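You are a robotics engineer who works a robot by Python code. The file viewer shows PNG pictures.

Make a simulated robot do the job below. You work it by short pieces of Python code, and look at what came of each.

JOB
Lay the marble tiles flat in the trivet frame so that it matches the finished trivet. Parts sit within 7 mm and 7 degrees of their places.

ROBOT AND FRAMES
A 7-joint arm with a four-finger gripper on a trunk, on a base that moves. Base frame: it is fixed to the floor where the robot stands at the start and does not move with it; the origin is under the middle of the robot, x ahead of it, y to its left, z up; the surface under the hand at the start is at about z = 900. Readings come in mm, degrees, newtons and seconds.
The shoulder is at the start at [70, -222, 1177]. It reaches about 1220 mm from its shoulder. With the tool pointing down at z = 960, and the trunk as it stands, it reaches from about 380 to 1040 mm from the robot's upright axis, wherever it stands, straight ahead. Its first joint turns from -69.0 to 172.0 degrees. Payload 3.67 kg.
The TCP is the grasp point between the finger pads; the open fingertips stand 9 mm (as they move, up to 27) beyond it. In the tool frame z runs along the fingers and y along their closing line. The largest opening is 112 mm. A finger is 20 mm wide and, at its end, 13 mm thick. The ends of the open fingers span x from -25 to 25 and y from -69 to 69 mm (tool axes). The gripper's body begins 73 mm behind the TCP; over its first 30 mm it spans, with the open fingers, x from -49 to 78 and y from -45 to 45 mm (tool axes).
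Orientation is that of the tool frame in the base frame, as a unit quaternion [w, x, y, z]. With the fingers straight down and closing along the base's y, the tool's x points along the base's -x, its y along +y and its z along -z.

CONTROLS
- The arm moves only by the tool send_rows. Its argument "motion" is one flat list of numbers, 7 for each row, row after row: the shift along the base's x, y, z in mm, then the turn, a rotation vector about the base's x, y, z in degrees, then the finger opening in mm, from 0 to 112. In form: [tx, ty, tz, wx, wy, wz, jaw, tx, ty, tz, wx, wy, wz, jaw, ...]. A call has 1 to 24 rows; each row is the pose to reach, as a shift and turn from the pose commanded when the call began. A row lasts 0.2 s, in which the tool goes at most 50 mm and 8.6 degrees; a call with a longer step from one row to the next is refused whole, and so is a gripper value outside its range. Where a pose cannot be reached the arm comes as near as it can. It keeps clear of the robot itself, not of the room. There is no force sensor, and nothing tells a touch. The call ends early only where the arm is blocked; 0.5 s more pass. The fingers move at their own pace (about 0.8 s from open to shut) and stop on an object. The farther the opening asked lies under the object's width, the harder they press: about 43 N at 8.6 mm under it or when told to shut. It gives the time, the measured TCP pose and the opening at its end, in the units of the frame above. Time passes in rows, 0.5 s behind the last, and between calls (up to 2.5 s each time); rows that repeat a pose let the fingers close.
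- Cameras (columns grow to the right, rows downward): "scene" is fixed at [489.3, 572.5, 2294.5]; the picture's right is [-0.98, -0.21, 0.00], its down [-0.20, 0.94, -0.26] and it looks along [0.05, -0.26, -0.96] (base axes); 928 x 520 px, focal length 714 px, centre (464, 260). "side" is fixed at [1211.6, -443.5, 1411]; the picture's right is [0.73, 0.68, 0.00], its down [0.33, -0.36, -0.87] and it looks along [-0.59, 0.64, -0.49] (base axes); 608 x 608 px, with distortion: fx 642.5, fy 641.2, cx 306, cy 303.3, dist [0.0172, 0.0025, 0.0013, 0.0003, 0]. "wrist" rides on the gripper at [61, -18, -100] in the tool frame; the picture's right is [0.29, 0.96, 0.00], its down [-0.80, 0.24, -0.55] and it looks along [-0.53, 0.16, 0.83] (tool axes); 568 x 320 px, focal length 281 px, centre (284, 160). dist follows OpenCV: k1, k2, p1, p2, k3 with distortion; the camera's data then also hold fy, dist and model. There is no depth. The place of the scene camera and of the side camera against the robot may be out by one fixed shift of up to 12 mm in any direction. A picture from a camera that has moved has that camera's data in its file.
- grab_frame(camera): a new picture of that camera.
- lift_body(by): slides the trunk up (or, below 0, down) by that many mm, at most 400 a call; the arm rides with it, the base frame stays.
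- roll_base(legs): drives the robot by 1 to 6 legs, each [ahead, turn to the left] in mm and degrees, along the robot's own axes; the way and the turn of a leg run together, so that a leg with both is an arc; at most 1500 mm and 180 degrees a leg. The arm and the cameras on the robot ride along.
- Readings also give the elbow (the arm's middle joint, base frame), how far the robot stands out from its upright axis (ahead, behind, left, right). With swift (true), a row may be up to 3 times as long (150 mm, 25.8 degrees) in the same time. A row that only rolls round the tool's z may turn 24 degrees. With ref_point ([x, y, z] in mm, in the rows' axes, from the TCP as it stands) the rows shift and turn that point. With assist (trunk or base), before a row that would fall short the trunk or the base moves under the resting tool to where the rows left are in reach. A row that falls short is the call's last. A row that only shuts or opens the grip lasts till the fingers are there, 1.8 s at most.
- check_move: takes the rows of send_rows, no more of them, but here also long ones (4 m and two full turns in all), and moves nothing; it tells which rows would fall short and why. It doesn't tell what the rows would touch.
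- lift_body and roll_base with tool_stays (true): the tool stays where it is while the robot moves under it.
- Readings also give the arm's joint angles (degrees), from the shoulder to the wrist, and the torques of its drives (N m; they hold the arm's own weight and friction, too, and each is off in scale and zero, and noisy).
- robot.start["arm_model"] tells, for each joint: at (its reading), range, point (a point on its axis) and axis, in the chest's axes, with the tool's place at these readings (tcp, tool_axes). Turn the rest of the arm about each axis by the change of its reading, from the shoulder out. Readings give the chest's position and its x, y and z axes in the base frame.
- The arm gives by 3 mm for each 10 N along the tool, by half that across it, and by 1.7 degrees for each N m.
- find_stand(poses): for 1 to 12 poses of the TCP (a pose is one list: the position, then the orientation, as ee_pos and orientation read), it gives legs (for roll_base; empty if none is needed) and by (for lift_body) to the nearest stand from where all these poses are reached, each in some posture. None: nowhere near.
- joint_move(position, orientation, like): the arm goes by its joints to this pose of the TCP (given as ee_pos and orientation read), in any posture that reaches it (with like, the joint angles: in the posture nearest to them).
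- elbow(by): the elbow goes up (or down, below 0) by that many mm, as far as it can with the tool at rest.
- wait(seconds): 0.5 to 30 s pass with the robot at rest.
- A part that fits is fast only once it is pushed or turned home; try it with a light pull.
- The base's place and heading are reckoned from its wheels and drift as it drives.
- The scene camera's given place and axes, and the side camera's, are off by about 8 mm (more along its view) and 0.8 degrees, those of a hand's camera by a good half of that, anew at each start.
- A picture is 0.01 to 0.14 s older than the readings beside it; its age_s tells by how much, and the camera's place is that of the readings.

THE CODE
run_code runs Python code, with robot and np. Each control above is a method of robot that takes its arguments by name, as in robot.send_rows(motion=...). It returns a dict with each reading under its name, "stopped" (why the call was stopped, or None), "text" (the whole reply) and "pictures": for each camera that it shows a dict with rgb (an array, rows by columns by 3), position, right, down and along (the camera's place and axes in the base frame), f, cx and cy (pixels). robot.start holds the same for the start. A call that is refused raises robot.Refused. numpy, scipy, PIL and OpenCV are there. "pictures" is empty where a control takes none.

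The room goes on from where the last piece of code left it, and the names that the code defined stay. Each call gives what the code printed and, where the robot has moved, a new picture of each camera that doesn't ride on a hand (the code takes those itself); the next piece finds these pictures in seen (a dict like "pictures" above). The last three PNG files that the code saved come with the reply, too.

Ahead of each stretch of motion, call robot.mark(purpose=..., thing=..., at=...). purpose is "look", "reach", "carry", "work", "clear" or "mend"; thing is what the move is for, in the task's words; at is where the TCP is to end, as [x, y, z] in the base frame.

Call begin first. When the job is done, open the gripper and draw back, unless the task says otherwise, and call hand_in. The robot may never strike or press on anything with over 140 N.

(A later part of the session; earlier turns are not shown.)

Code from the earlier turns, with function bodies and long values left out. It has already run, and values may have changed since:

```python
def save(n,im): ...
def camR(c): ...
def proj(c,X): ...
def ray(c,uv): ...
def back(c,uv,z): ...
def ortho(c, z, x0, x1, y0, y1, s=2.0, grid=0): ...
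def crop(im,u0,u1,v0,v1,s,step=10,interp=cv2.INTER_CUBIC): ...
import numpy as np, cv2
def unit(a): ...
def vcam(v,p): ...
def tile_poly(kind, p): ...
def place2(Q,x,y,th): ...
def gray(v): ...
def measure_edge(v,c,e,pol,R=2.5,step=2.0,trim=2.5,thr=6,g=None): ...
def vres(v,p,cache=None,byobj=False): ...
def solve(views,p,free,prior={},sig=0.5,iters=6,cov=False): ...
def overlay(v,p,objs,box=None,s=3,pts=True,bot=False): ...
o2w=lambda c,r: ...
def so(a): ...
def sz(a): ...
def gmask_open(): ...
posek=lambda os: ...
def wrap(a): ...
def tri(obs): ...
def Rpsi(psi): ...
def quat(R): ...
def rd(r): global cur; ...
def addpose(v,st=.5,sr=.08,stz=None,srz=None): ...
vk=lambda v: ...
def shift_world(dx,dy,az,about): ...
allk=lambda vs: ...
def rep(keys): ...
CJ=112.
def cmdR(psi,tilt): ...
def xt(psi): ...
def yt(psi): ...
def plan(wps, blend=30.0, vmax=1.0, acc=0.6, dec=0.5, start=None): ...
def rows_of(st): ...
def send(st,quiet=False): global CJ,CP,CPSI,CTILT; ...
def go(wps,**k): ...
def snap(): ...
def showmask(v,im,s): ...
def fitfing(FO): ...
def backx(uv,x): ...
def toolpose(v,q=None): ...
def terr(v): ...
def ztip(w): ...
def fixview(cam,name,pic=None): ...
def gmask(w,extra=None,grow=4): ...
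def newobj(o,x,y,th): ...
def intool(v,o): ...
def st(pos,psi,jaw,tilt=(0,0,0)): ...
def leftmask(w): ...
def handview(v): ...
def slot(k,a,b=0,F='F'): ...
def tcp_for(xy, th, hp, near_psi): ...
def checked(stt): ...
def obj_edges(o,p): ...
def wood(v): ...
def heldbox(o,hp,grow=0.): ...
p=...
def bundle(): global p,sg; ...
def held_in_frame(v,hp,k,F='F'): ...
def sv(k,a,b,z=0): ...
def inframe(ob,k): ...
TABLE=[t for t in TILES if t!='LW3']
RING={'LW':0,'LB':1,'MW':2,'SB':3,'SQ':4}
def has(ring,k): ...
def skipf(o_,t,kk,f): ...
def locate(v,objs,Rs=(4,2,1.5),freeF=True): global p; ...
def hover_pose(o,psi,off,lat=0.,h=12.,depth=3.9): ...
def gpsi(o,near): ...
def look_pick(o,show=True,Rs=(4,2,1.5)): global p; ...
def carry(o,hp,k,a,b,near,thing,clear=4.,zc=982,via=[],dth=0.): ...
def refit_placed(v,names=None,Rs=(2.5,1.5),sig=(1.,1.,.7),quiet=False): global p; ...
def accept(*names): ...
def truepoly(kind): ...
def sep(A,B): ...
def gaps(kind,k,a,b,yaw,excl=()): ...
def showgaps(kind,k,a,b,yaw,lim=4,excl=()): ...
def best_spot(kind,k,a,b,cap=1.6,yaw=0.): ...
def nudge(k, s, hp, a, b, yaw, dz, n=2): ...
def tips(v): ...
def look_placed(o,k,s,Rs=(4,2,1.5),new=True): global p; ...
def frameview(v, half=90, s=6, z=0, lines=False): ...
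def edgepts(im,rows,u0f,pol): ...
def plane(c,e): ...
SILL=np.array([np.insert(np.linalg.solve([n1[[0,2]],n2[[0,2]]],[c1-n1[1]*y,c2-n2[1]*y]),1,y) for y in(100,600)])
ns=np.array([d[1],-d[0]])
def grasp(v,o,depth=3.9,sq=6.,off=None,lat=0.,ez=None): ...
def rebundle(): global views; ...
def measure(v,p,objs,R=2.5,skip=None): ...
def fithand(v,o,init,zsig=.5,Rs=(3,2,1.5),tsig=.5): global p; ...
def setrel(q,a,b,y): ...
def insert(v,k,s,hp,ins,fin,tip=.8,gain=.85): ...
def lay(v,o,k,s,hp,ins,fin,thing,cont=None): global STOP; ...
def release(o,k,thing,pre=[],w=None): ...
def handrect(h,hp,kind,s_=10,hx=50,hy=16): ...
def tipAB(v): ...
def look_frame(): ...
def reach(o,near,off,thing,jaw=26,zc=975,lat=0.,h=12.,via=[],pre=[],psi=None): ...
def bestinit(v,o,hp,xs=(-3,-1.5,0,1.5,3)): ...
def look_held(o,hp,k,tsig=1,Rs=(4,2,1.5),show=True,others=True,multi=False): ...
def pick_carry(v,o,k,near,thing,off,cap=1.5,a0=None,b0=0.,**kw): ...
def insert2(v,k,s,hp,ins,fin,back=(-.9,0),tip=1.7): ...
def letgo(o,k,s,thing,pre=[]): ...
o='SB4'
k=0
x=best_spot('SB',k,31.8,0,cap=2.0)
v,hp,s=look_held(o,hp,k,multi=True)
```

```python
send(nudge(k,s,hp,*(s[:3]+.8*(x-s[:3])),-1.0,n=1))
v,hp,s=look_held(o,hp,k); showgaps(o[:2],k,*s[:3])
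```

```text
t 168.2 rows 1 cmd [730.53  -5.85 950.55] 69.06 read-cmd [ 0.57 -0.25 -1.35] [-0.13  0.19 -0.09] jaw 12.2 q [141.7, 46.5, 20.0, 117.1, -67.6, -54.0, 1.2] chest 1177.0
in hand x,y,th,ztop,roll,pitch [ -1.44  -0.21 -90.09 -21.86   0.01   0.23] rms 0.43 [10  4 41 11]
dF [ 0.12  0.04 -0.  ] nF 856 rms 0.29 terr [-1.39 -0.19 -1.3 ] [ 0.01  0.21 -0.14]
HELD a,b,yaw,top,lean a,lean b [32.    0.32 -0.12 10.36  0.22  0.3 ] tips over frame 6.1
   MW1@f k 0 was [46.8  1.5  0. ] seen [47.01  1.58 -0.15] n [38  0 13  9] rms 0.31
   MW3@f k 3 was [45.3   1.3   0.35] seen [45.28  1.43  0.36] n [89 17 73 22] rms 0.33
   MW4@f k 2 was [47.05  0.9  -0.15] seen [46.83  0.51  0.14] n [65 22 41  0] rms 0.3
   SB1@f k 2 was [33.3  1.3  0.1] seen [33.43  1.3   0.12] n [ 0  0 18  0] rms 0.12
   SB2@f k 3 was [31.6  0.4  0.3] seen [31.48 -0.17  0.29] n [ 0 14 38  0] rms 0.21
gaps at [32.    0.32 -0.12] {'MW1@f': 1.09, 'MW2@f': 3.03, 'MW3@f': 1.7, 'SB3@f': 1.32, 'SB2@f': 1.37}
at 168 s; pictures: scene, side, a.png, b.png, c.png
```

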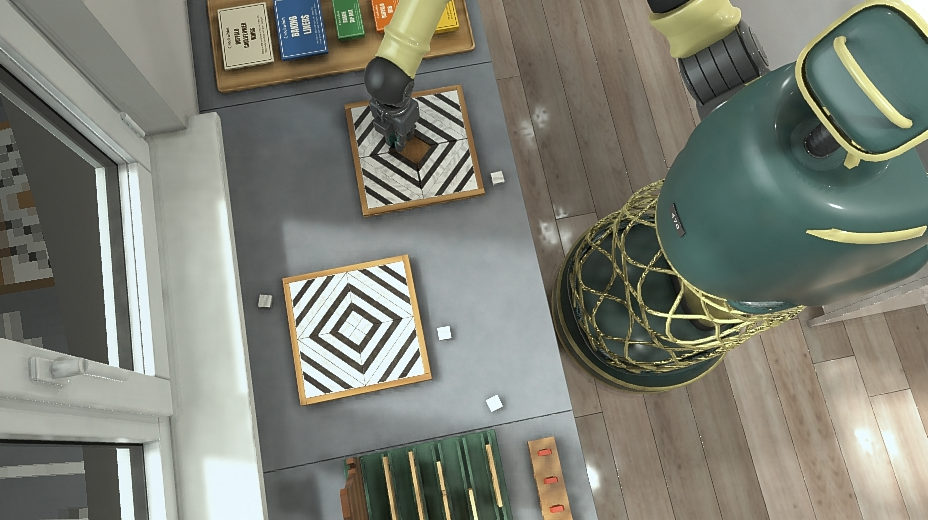

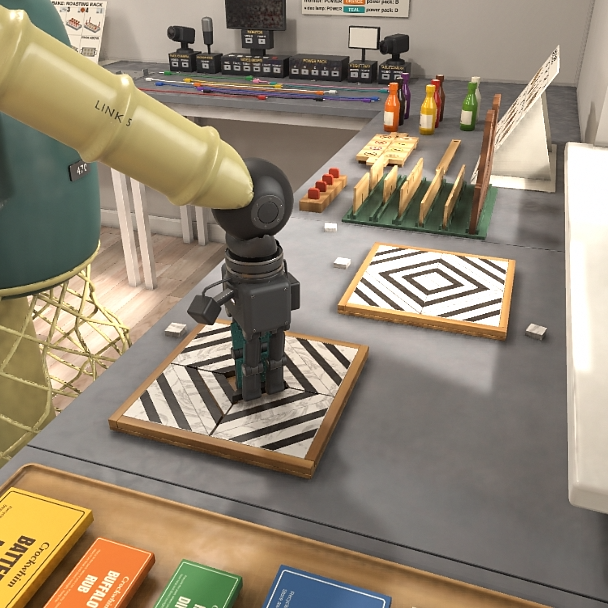

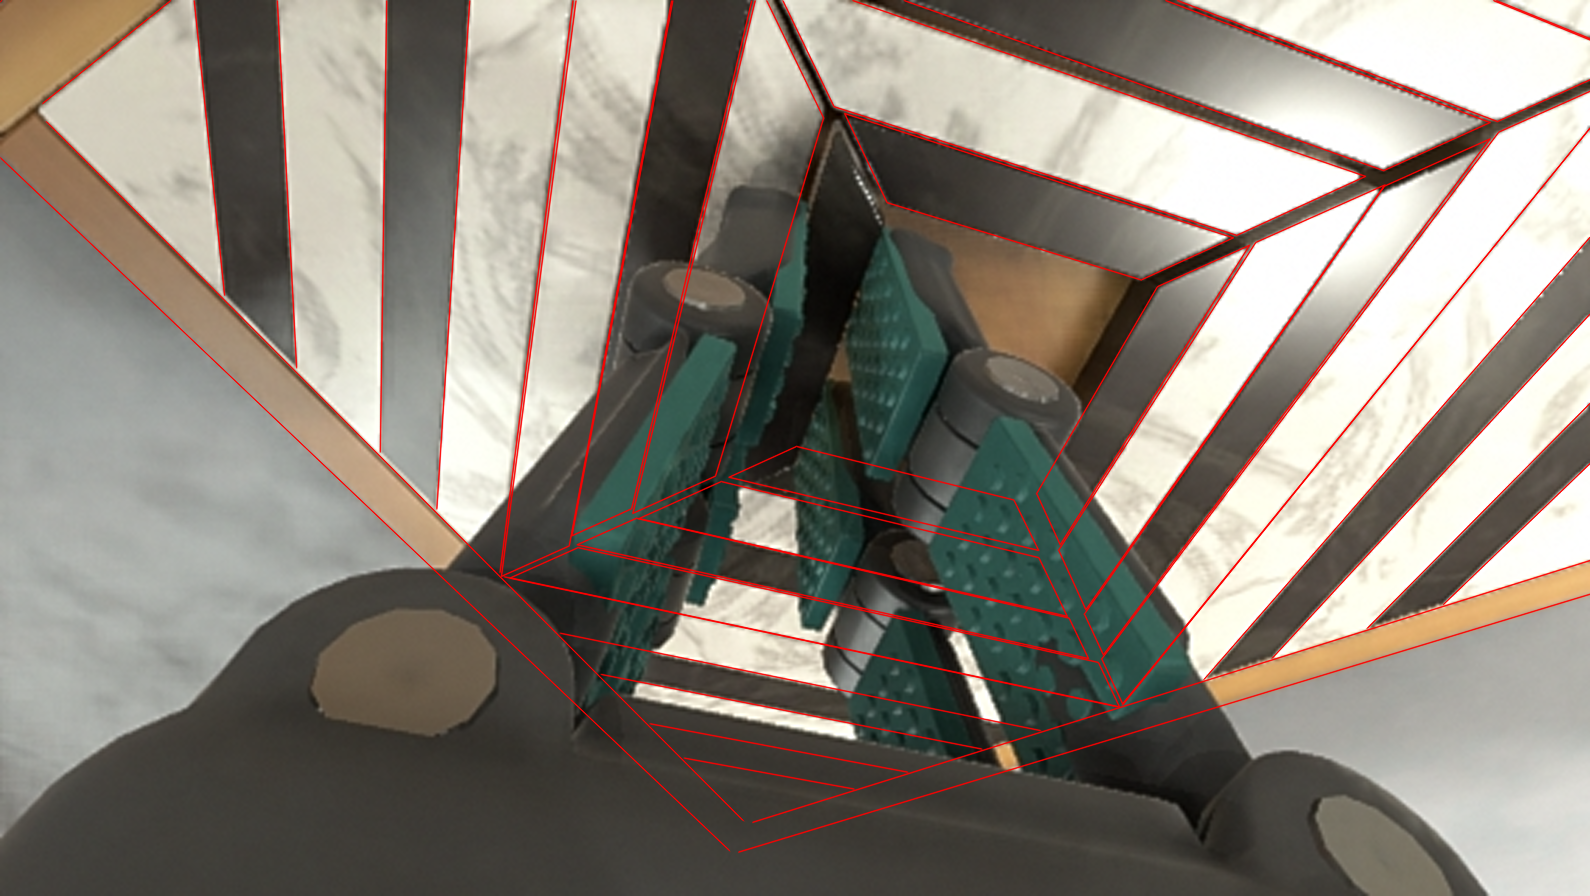

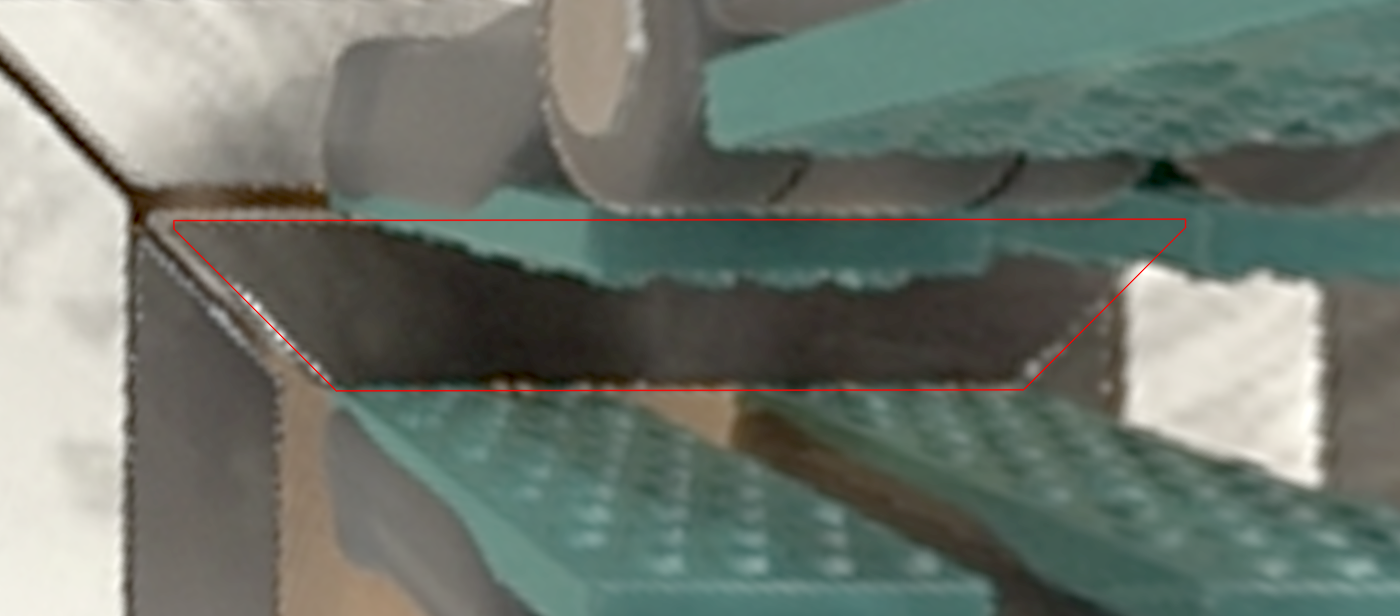

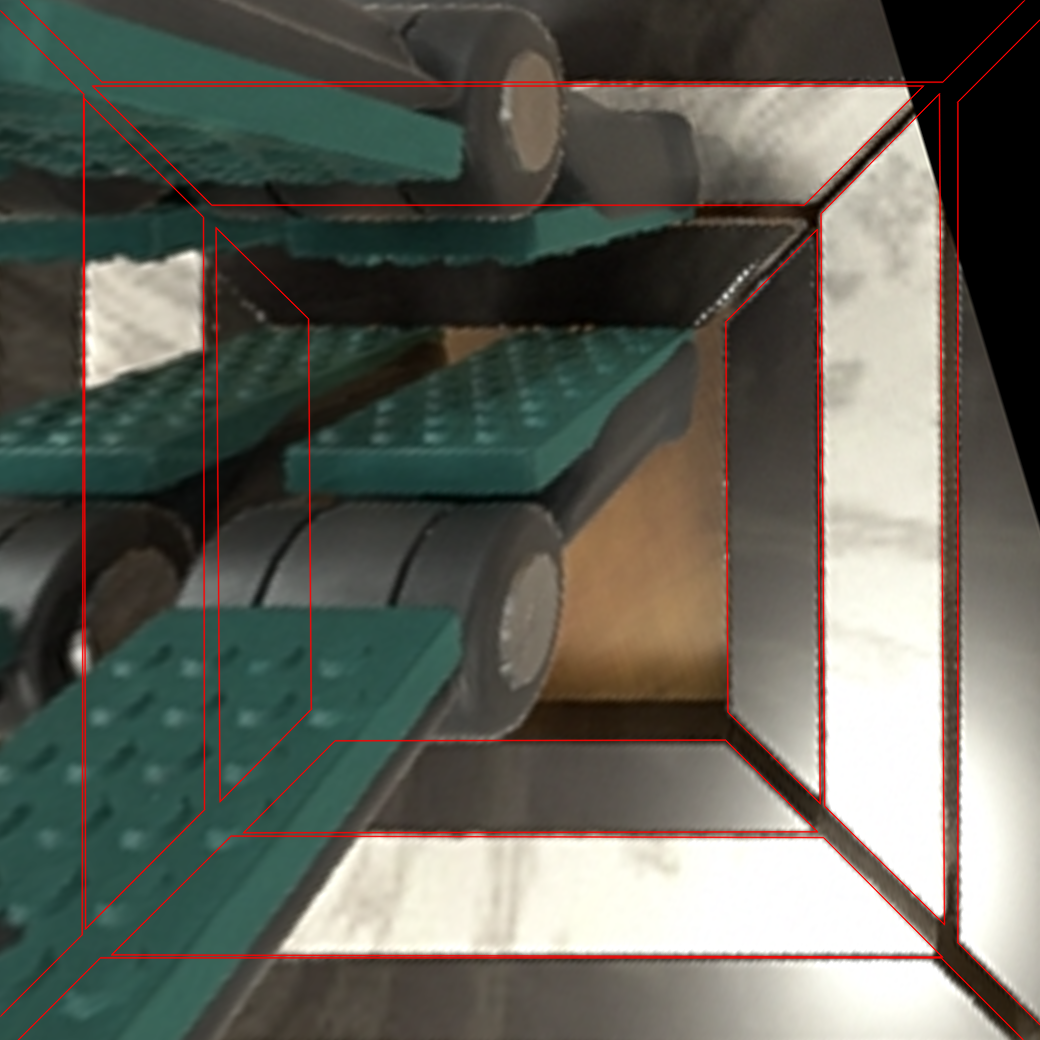

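```python
send(insert(v,k,s,hp,s[:3].copy(),(32.6,.25,0),tip=1.1))
v,hp2,s=look_held(o,hp,k,others=False); print(cur['joint torques'])
assert s[3]<7.3 and tips(v)<3 and abs(hp2[3]-hp[3])<.8 and s[0]<32.95
v=letgo(o,k,s,'short black marble tile')
```

```text
t 168.8 rows 2 cmd [731.07  -6.12 945.55] 69.18 read-cmd [ 0.03 -1.08  0.85] [ 0.03  0.16 -0.11] jaw 12.2 q [141.4, 46.5, 19.9, 117.0, -67.8, -53.6, 1.2] chest 1177.0
in hand x,y,th,ztop,roll,pitch [ -1.44  -0.21 -90.09 -21.81   0.01   0.22] rms 0.45 [10  4 41 11]
dF [0.06 0.03 0.01] nF 820 rms 0.29 terr [-1.26 -0.5   0.31] [ 0.07  0.14 -0.25]
HELD a,b,yaw,top,lean a,lean b [32.85  0.04 -0.12  7.01  0.17  0.2 ] tips over frame 2.7
[32.73, -21.72, 8.21, -5.06, 0.69, 0.05, 0.52]
t 170.2 rows 3 cmd [731.07  -6.12 957.55] 69.18 read-cmd [0.63 0.12 0.45] [ 0.03  0.16 -0.11] jaw 25.2 q [142.6, 46.5, 20.0, 116.9, -66.8, -54.6, 0.6] chest 1177.0
dF [-0.08 -0.11 -0.  ] nF 871 rms 0.26 terr [-0.65  0.35  0.8 ] [ 0.06  0.17 -0.25]
   LW3@f k 1 was [73.5  1.   0. ] seen [73.31  1.   -0.02] n [26  0 23  0] rms 0.18
   LW2@f k 2 was [73.4 -0.  -0.1] seen [73.08 -0.55 -0.02] n [96 20 80  0] rms 0.43
   LW4@f k 0 was [73.1   1.45  0.  ] seen [73.2   1.45  0.18] n [39  0 38  0] rms 0.22
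   LW1@f k 3 was [73.44  0.04 -0.04] seen [73.69  0.28 -0.13] n [13  0 47 20] rms 0.34
   MW1@f k 0 was [46.8  1.5  0. ] seen [47.03  0.74 -0.22] n [29  0 53 16] rms 0.32
   MW2@f k 1 was [46.95 -0.8   0.1 ] seen [46.99 -0.8   0.12] n [20  0 15  0] rms 0.1
   MW3@f k 3 was [45.3   1.3   0.35] seen [45.26  1.42  0.35] n [80 14 69 21] rms 0.28
   MW4@f k 2 was [47.05  0.9  -0.15] seen [46.83  0.43  0.11] n [59 21 33  0] rms 0.33
   SB1@f k 2 was [33.3  1.3  0.1] seen [33.49  1.3   0.08] n [ 0  0 19  0] rms 0.32
   SB2@f k 3 was [31.6  0.4  0.3] seen [31.46  0.4   0.34] n [ 0  0 37  0] rms 0.27
gaps at [32.85  0.04 -0.12] {'MW1@f': 0.24, 'MW2@f': 3.31, 'MW3@f': 1.43, 'SB3@f': 2.12, 'SB2@f': 1.77}
at 170 s; pictures: scene, side, a.png, b.png, c.png
```

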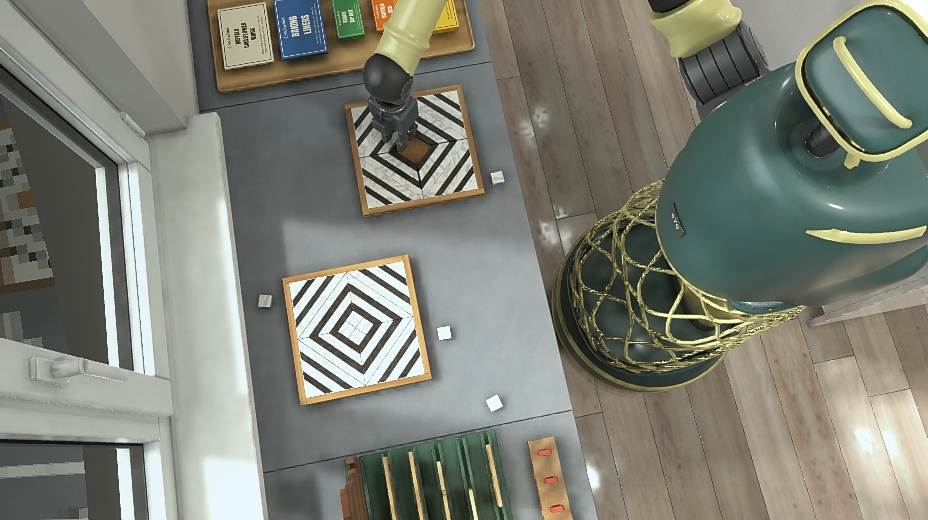

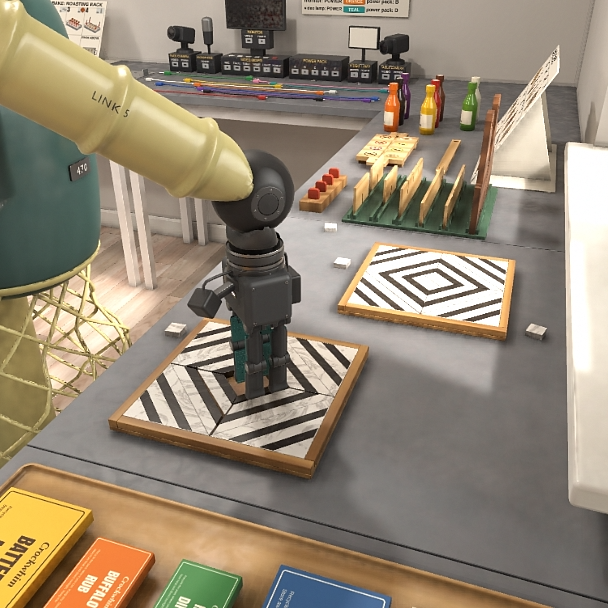

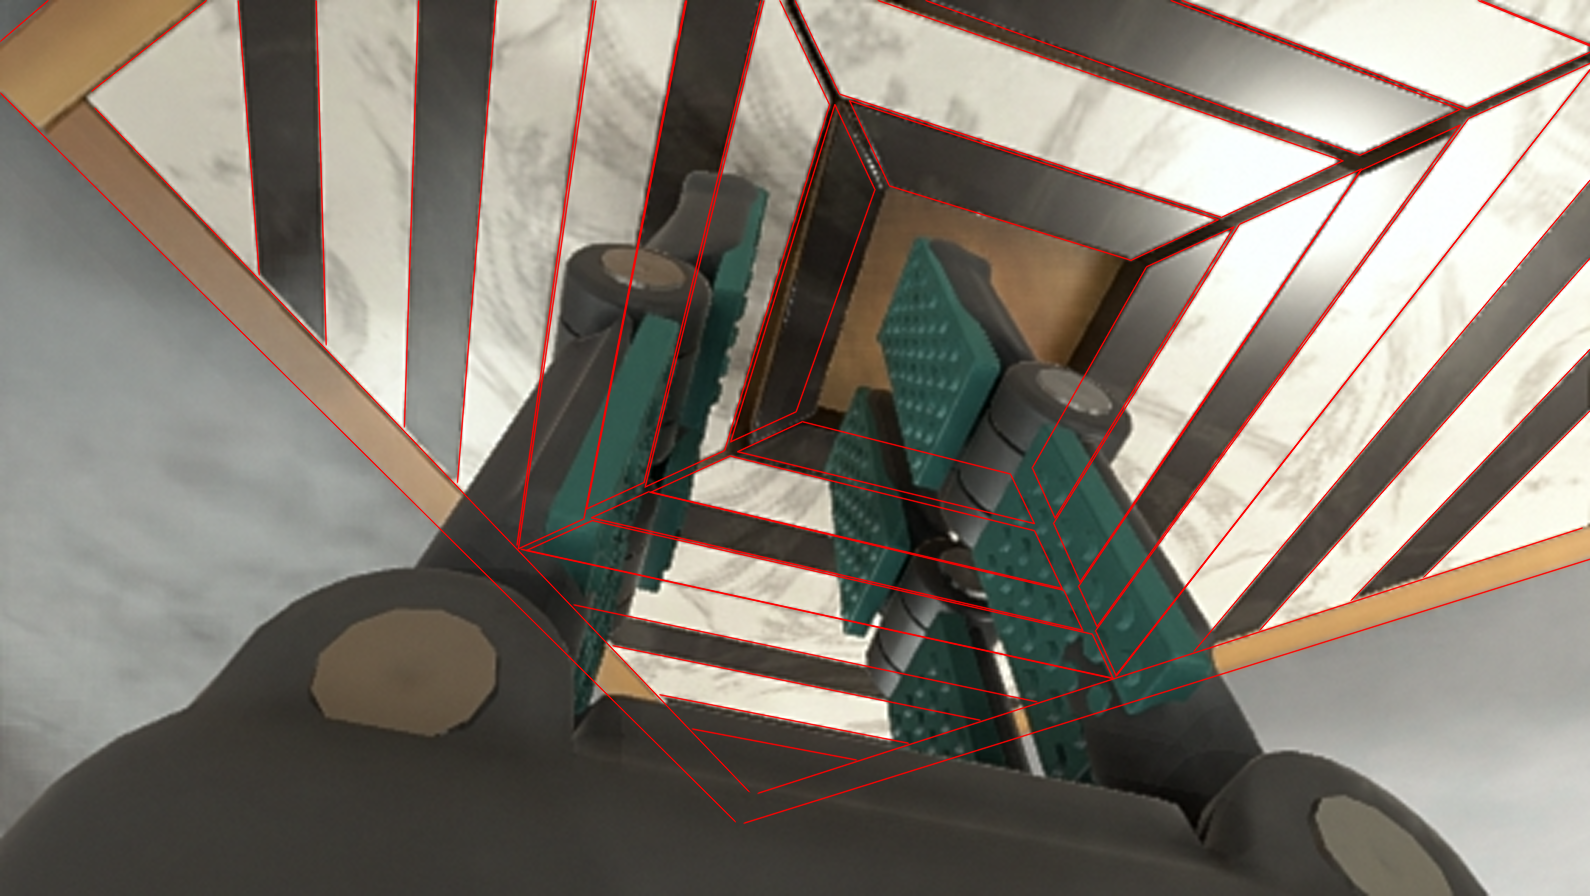

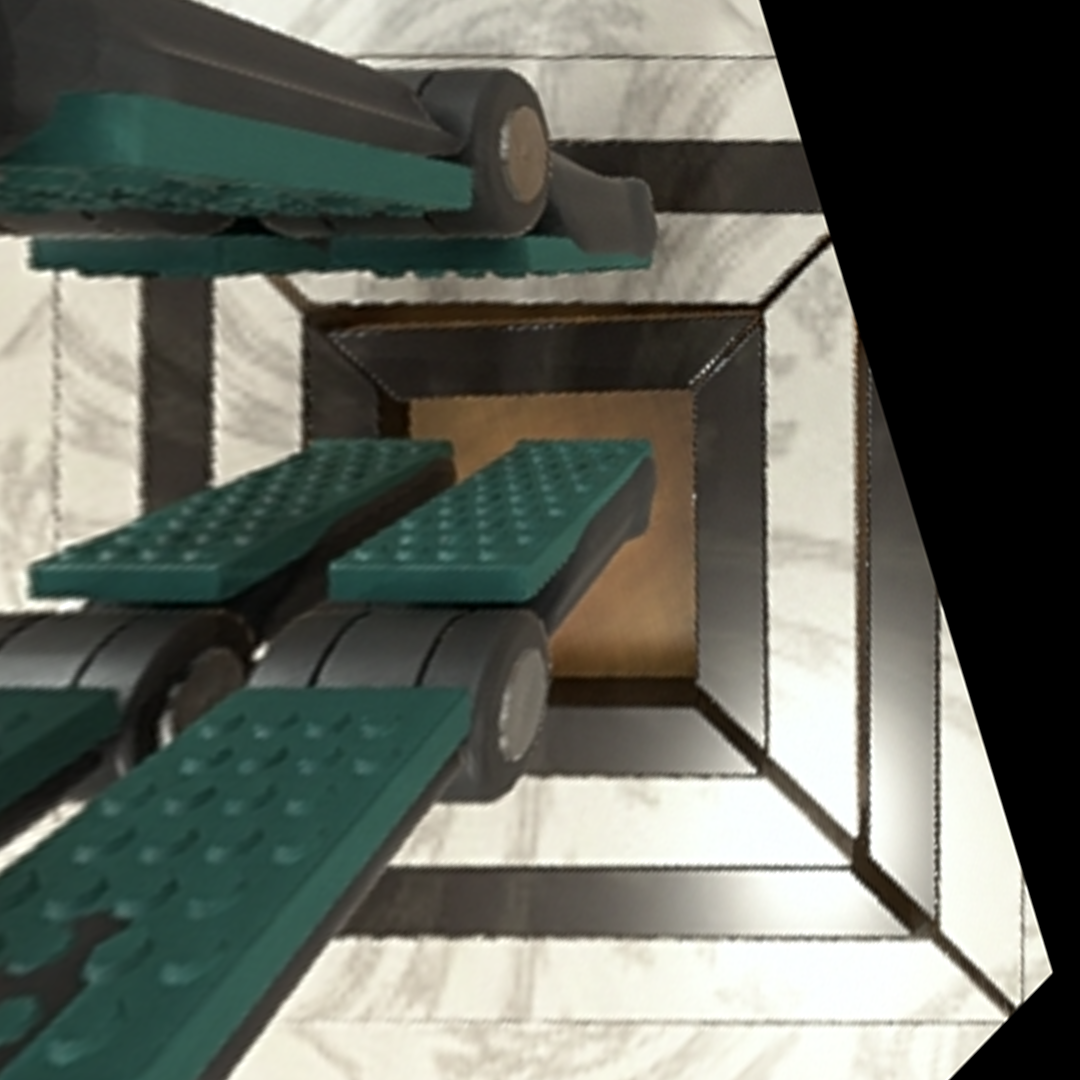

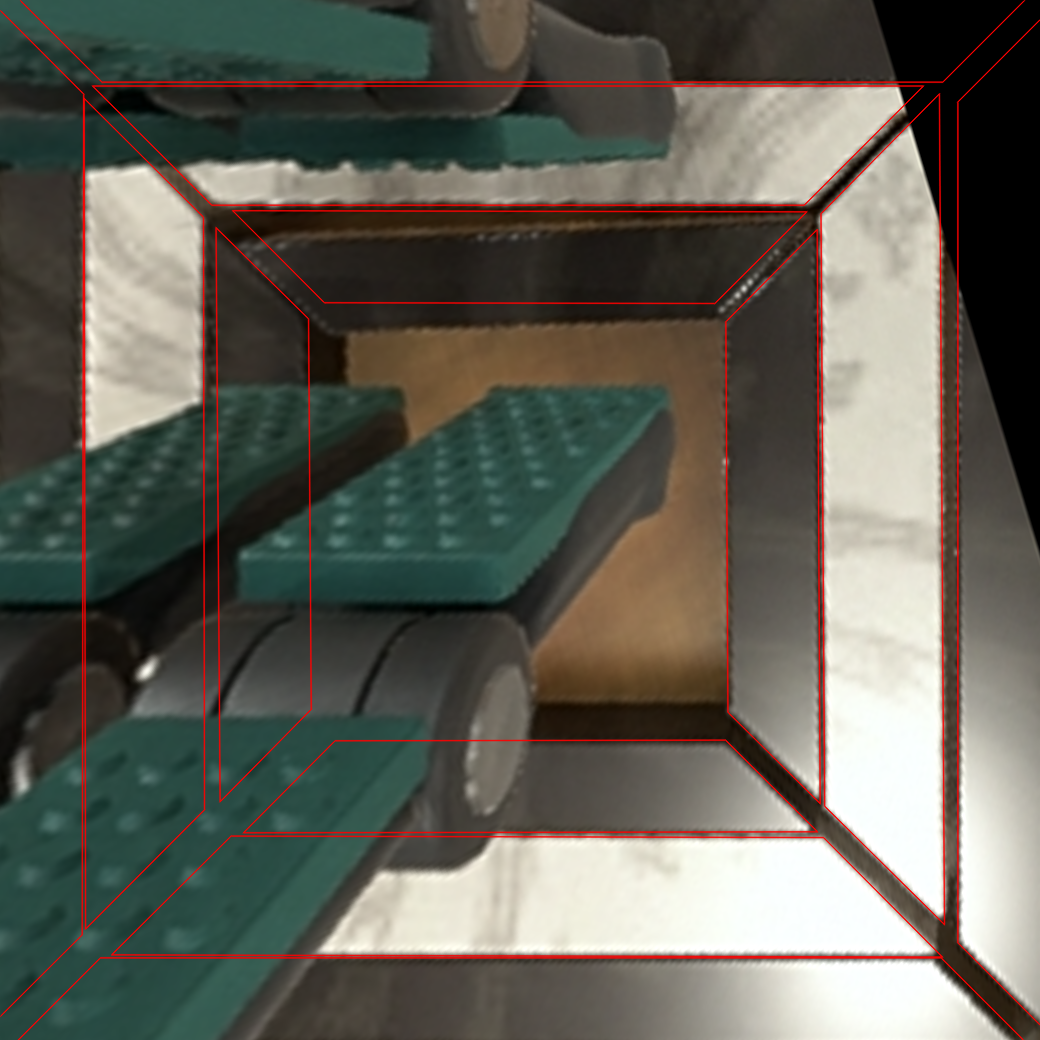

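```python
setrel('SB4@f',30.3,-.7,2.2); setrel('SB2@f',31.5,.1,.33); setrel('MW1@f',46.9,1.3,-.1)
refit_placed(v,['SB4@f'])
save('a.png',frameview(v,half=45,s=12,lines=True)); save('b.png',frameview(v,half=45,s=12))
print(RING); print(SILL,ns)
for q in TABLE: print(q,[round(p[q+s_],1) for s_ in ('.x','.y','.th')], 'sill dist',np.round((np.array(SILL)[...,:2]-[p[q+'.x'],p[q+'.y']])@np.array(ns)[:2],1))
g=robot.grab_frame(camera='side')['pictures']['side']['rgb']; save('c.png',crop(g,190,320,330,440,9))
```

```text
SB4@f k 0 was [30.3 -0.7  2.2] seen [30.02 -0.71  2.05] n [ 0  0 39  0] rms 0.12
{'LW': 0, 'LB': 1, 'MW': 2, 'SB': 3, 'SQ': 4}
[[1068.92  100.    947.4 ]
 [ 845.43  600.    953.64]] [0.91 0.41]
SQ1 [906.7, 381.8, -80.6] sill dist [33.1 33.1]
SQ2 [548.8, 365.3, -67.1] sill dist [366.6 366.6]
SQ3 [425.4, 475.2, -51.6] sill dist [434.4 434.4]
SQ4 [514.9, 24.7, -62.7] sill dist [536.5 536.5]
at 170 s; pictures: a.png, b.png, c.png
```

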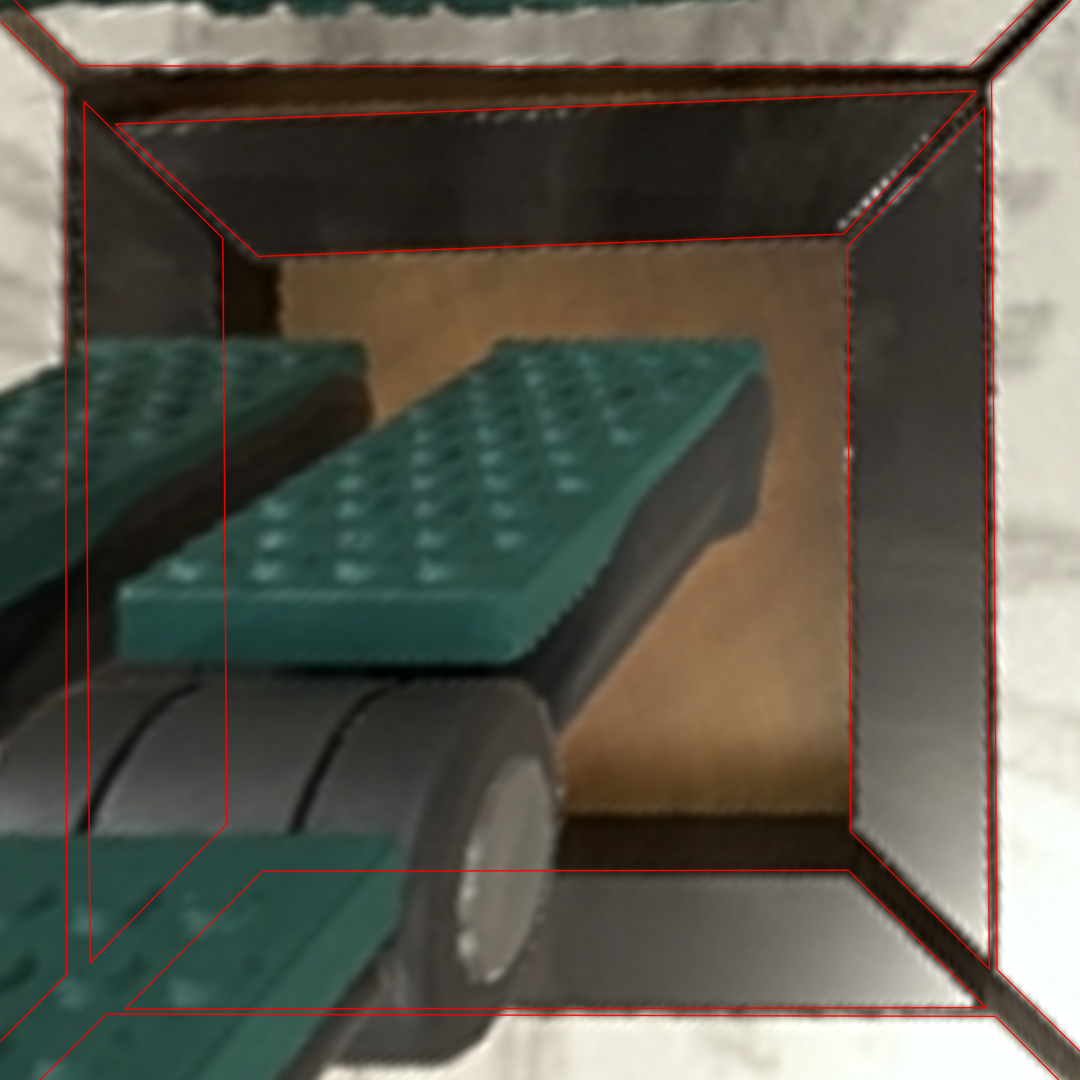

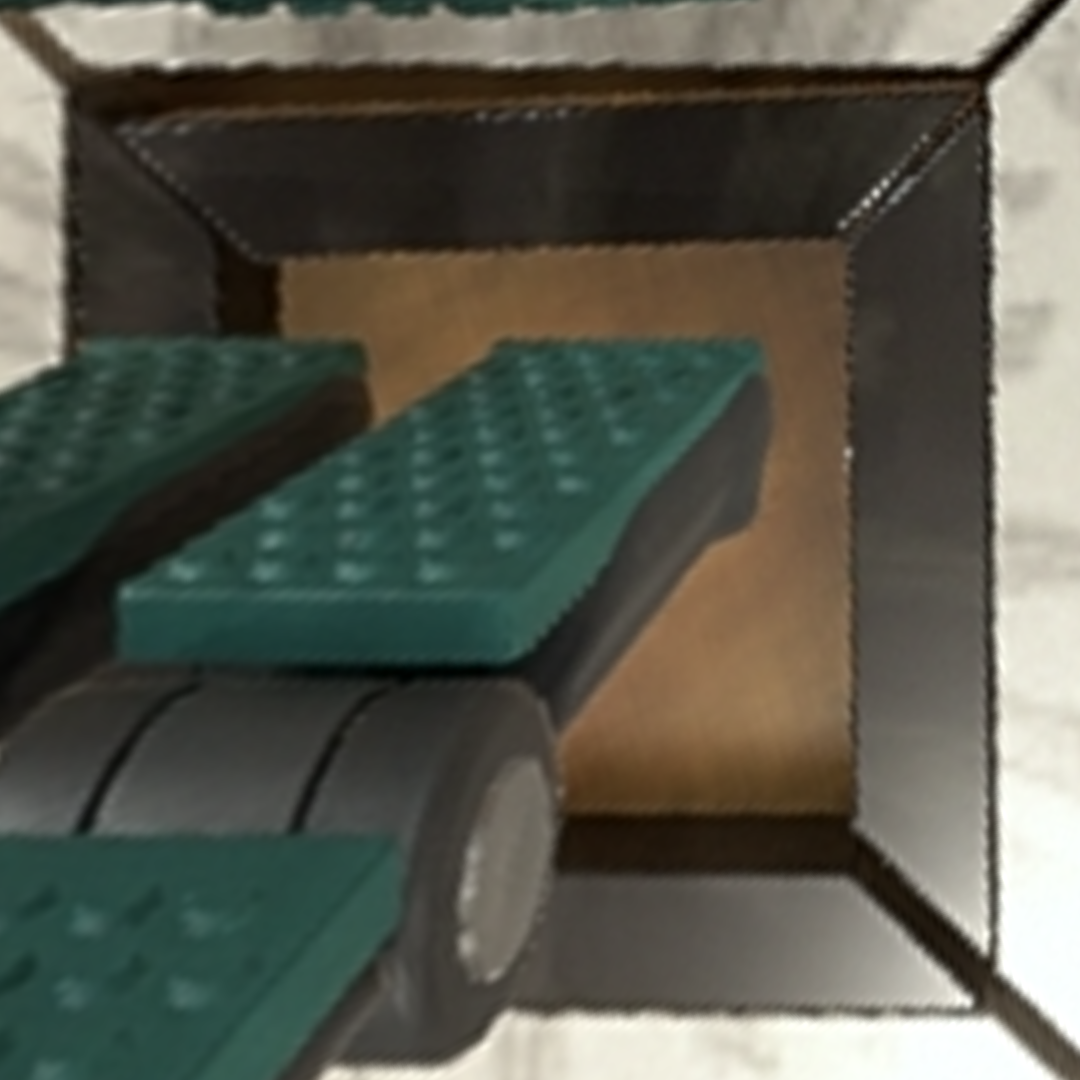

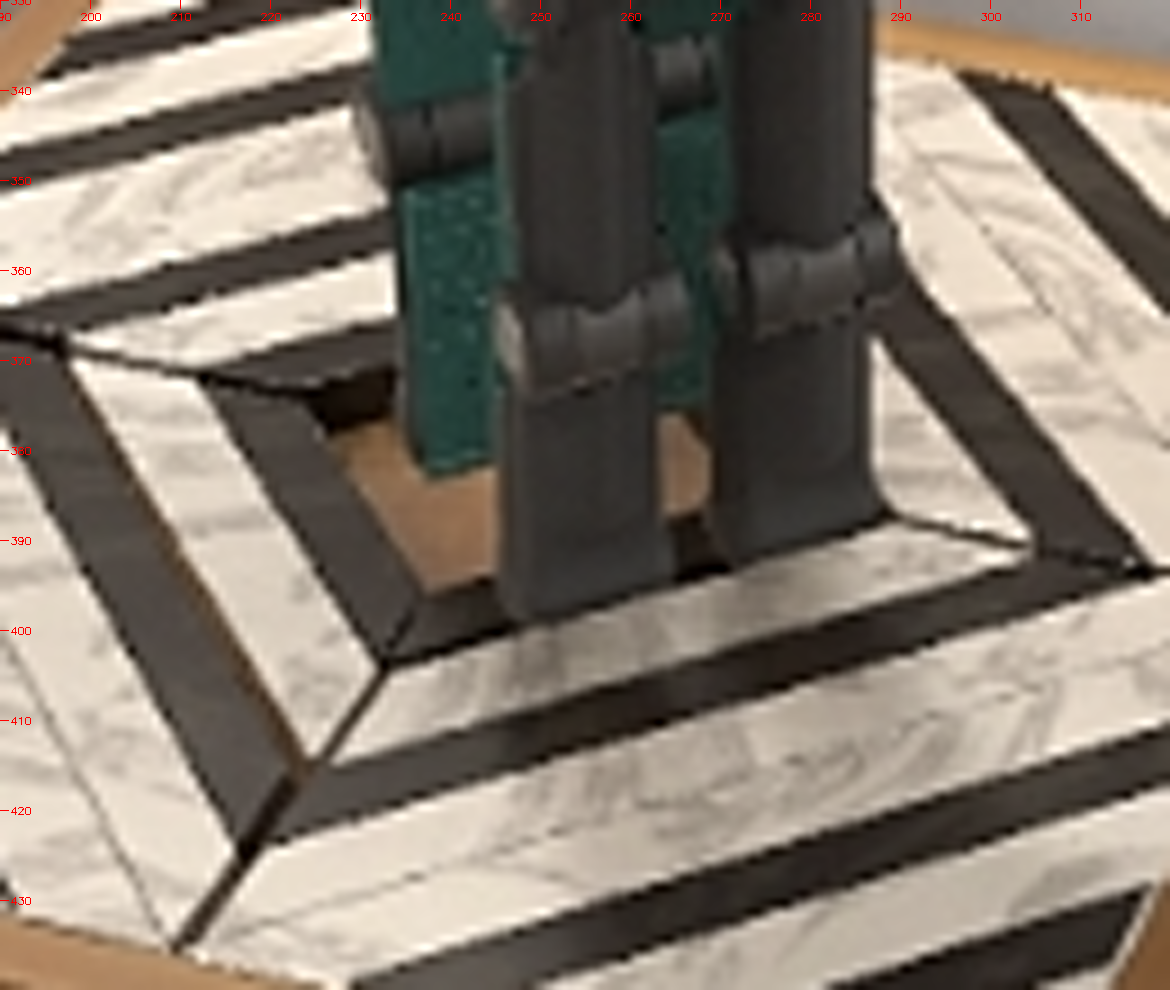

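```python
setrel('SB4@f',30.1,-.7,2.1)
o='SQ4'; print(gpsi(o,27)); reach(o,27,2,'square white marble tile',jaw=37)
v=look_pick(o)
```

```text
27.295653035868995
t 172.2 rows 8 cmd [513.08  24.02 943.14] 27.3 read-cmd [ 2.02 -0.02  1.46] [ 0.22  0.05 -0.11] jaw 36.6 q [149.8, 30.7, 15.2, 142.3, -73.8, -35.3, 70.0] chest 1177.8
SQ4 moved [ 0.15 -0.4   0.46] n 72 rms 0.42 0.33 in tool [-2.17 -0.1  36.2 ] yaw err 0.28 terr [-0.07 -0.8   1.82] [ 0.32 -0.03  0.17] sd z 0.16
at 172 s; pictures: scene, side, a.png
```

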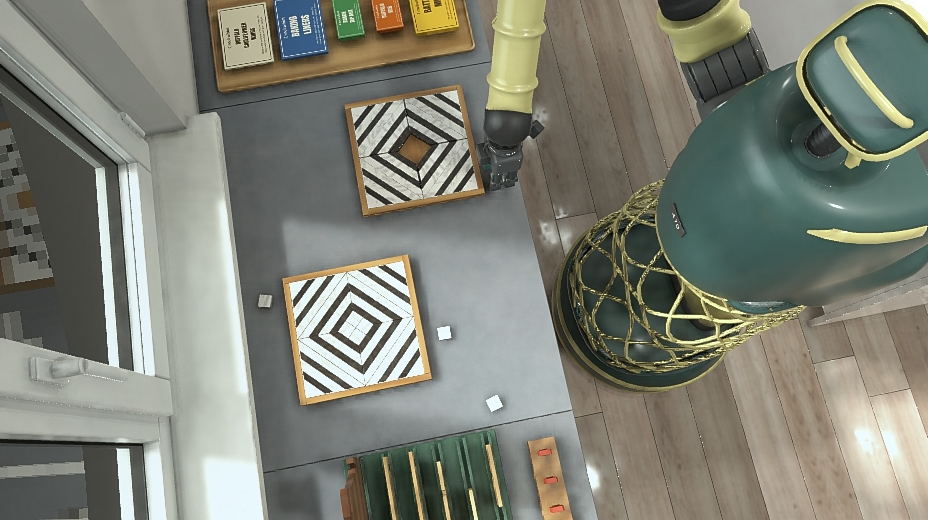

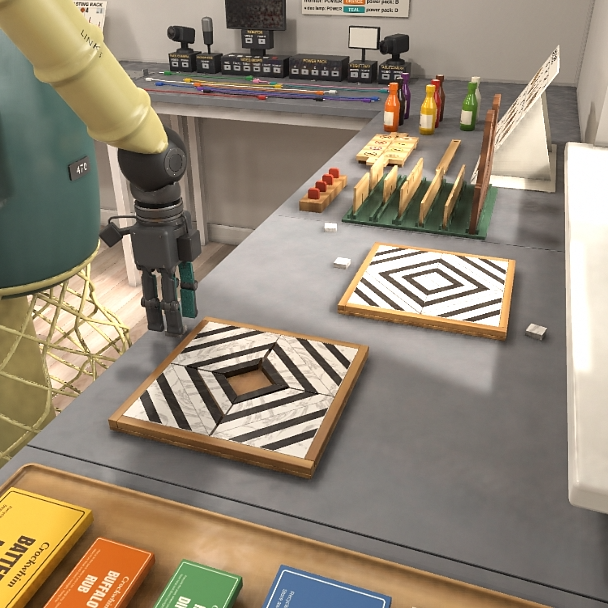

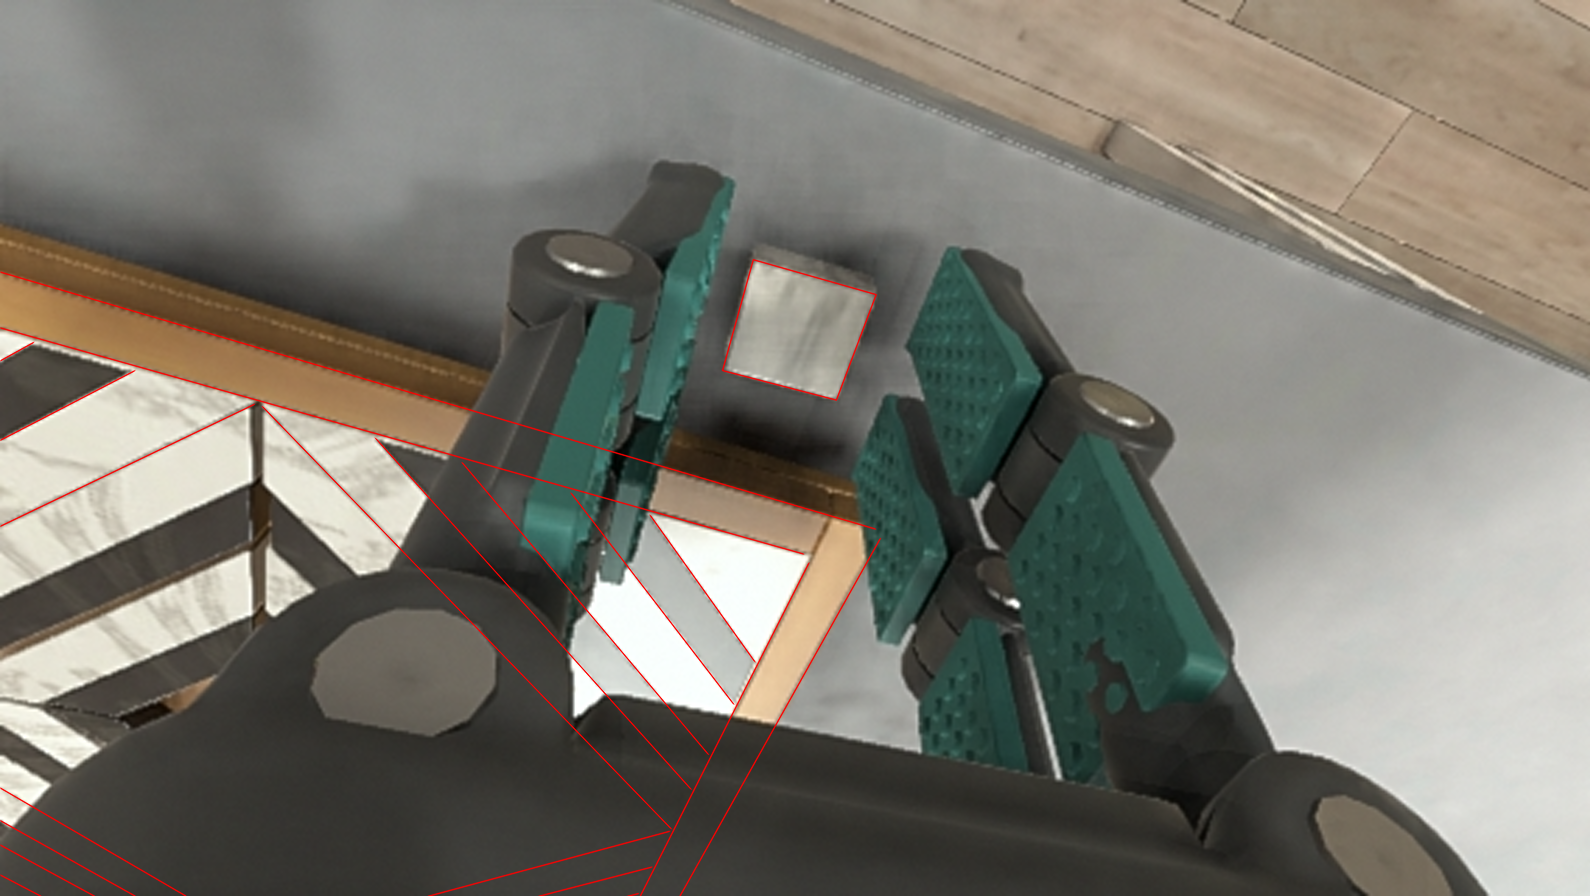

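```python
def sq_carry(v,o,A,B,near,off,ez=None,depth=3.9,**kw):
    hp=grasp(v,o,off=off,depth=depth,ez=ez); hp[2]=90*round((p['F.th']-near)/90)
    carry(o,hp,0,A,B,near,'square white marble tile',clear=3.5,**kw)
    v,hp,s=look_held(o,hp,0,multi=True); showgaps('SQ',0,*s[:3],lim=6); return v,hp,s
showgaps('SQ',0,8.5,11,0,lim=6)
k=0; v,hp,s=sq_carry(v,o,8.5,11,-21,1,ez=1.4)
```

```text
gaps at [ 8.5 11.   0. ] {'SB3@f': 2.84, 'SB4@f': 2.6}
t 174.0 rows 4 cmd [514.16  24.47 930.33] 27.58 read-cmd [0.04 0.63 1.77] [ 0.    0.   -0.04] jaw 24.6 q [148.1, 29.7, 14.8, 142.2, -76.2, -33.9, 71.8] chest 1177.9
t 176.4 rows 10 cmd [709.71  11.52 952.54] -21.04 read-cmd [ 1.89 -0.92  0.46] [ 0.13  0.09 -0.16] jaw 24.6 q [146.1, 32.6, 9.4, 119.0, -54.2, -40.8, 85.0] chest 1177.4
starts [(17, -1.71), (17, -1.7), (18, 1.55), (18, 1.57), (18, 3.98)]
in hand x,y,th,ztop,roll,pitch [  1.55  -0.29  -0.11 -23.    -0.03  -0.25] rms 0.34 [16 18 14  0]
dF [ 0.11  0.02 -0.02] nF 911 rms 0.24 terr [ 0.46 -1.22  0.45] [ 0.06  0.01 -0.03]
HELD a,b,yaw,top,lean a,lean b [ 9.83  9.94 -0.13 12.95 -0.22 -0.02] tips over frame 9.07
   MW1@f k 0 was [46.9  1.3 -0.1] seen [46.84  1.3  -0.05] n [18  0 16  0] rms 0.09
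   MW2@f k 1 was [46.95 -0.8   0.1 ] seen [46.92 -0.84  0.1 ] n [48 22 21  0] rms 0.32
   MW3@f k 3 was [45.3   1.3   0.35] seen [45.12  1.3   0.75] n [67  0 46  0] rms 0.2
   MW4@f k 2 was [47.05  0.9  -0.15] seen [47.43  0.96 -0.31] n [15  0 52 23] rms 0.19
   SB1@f k 2 was [33.3  1.3  0.1] seen [33.68  1.3   0.27] n [ 0  0 24  0] rms 0.34
   SB2@f k 3 was [31.5   0.1   0.33] seen [32.36  0.11  0.46] n [ 0  0 12  0] rms 0.15
gaps at [ 9.83  9.94 -0.13] {'SB3@f': 3.88, 'SB4@f': 1.27}
at 176 s; pictures: scene, side, a.png, b.png, c.png
```

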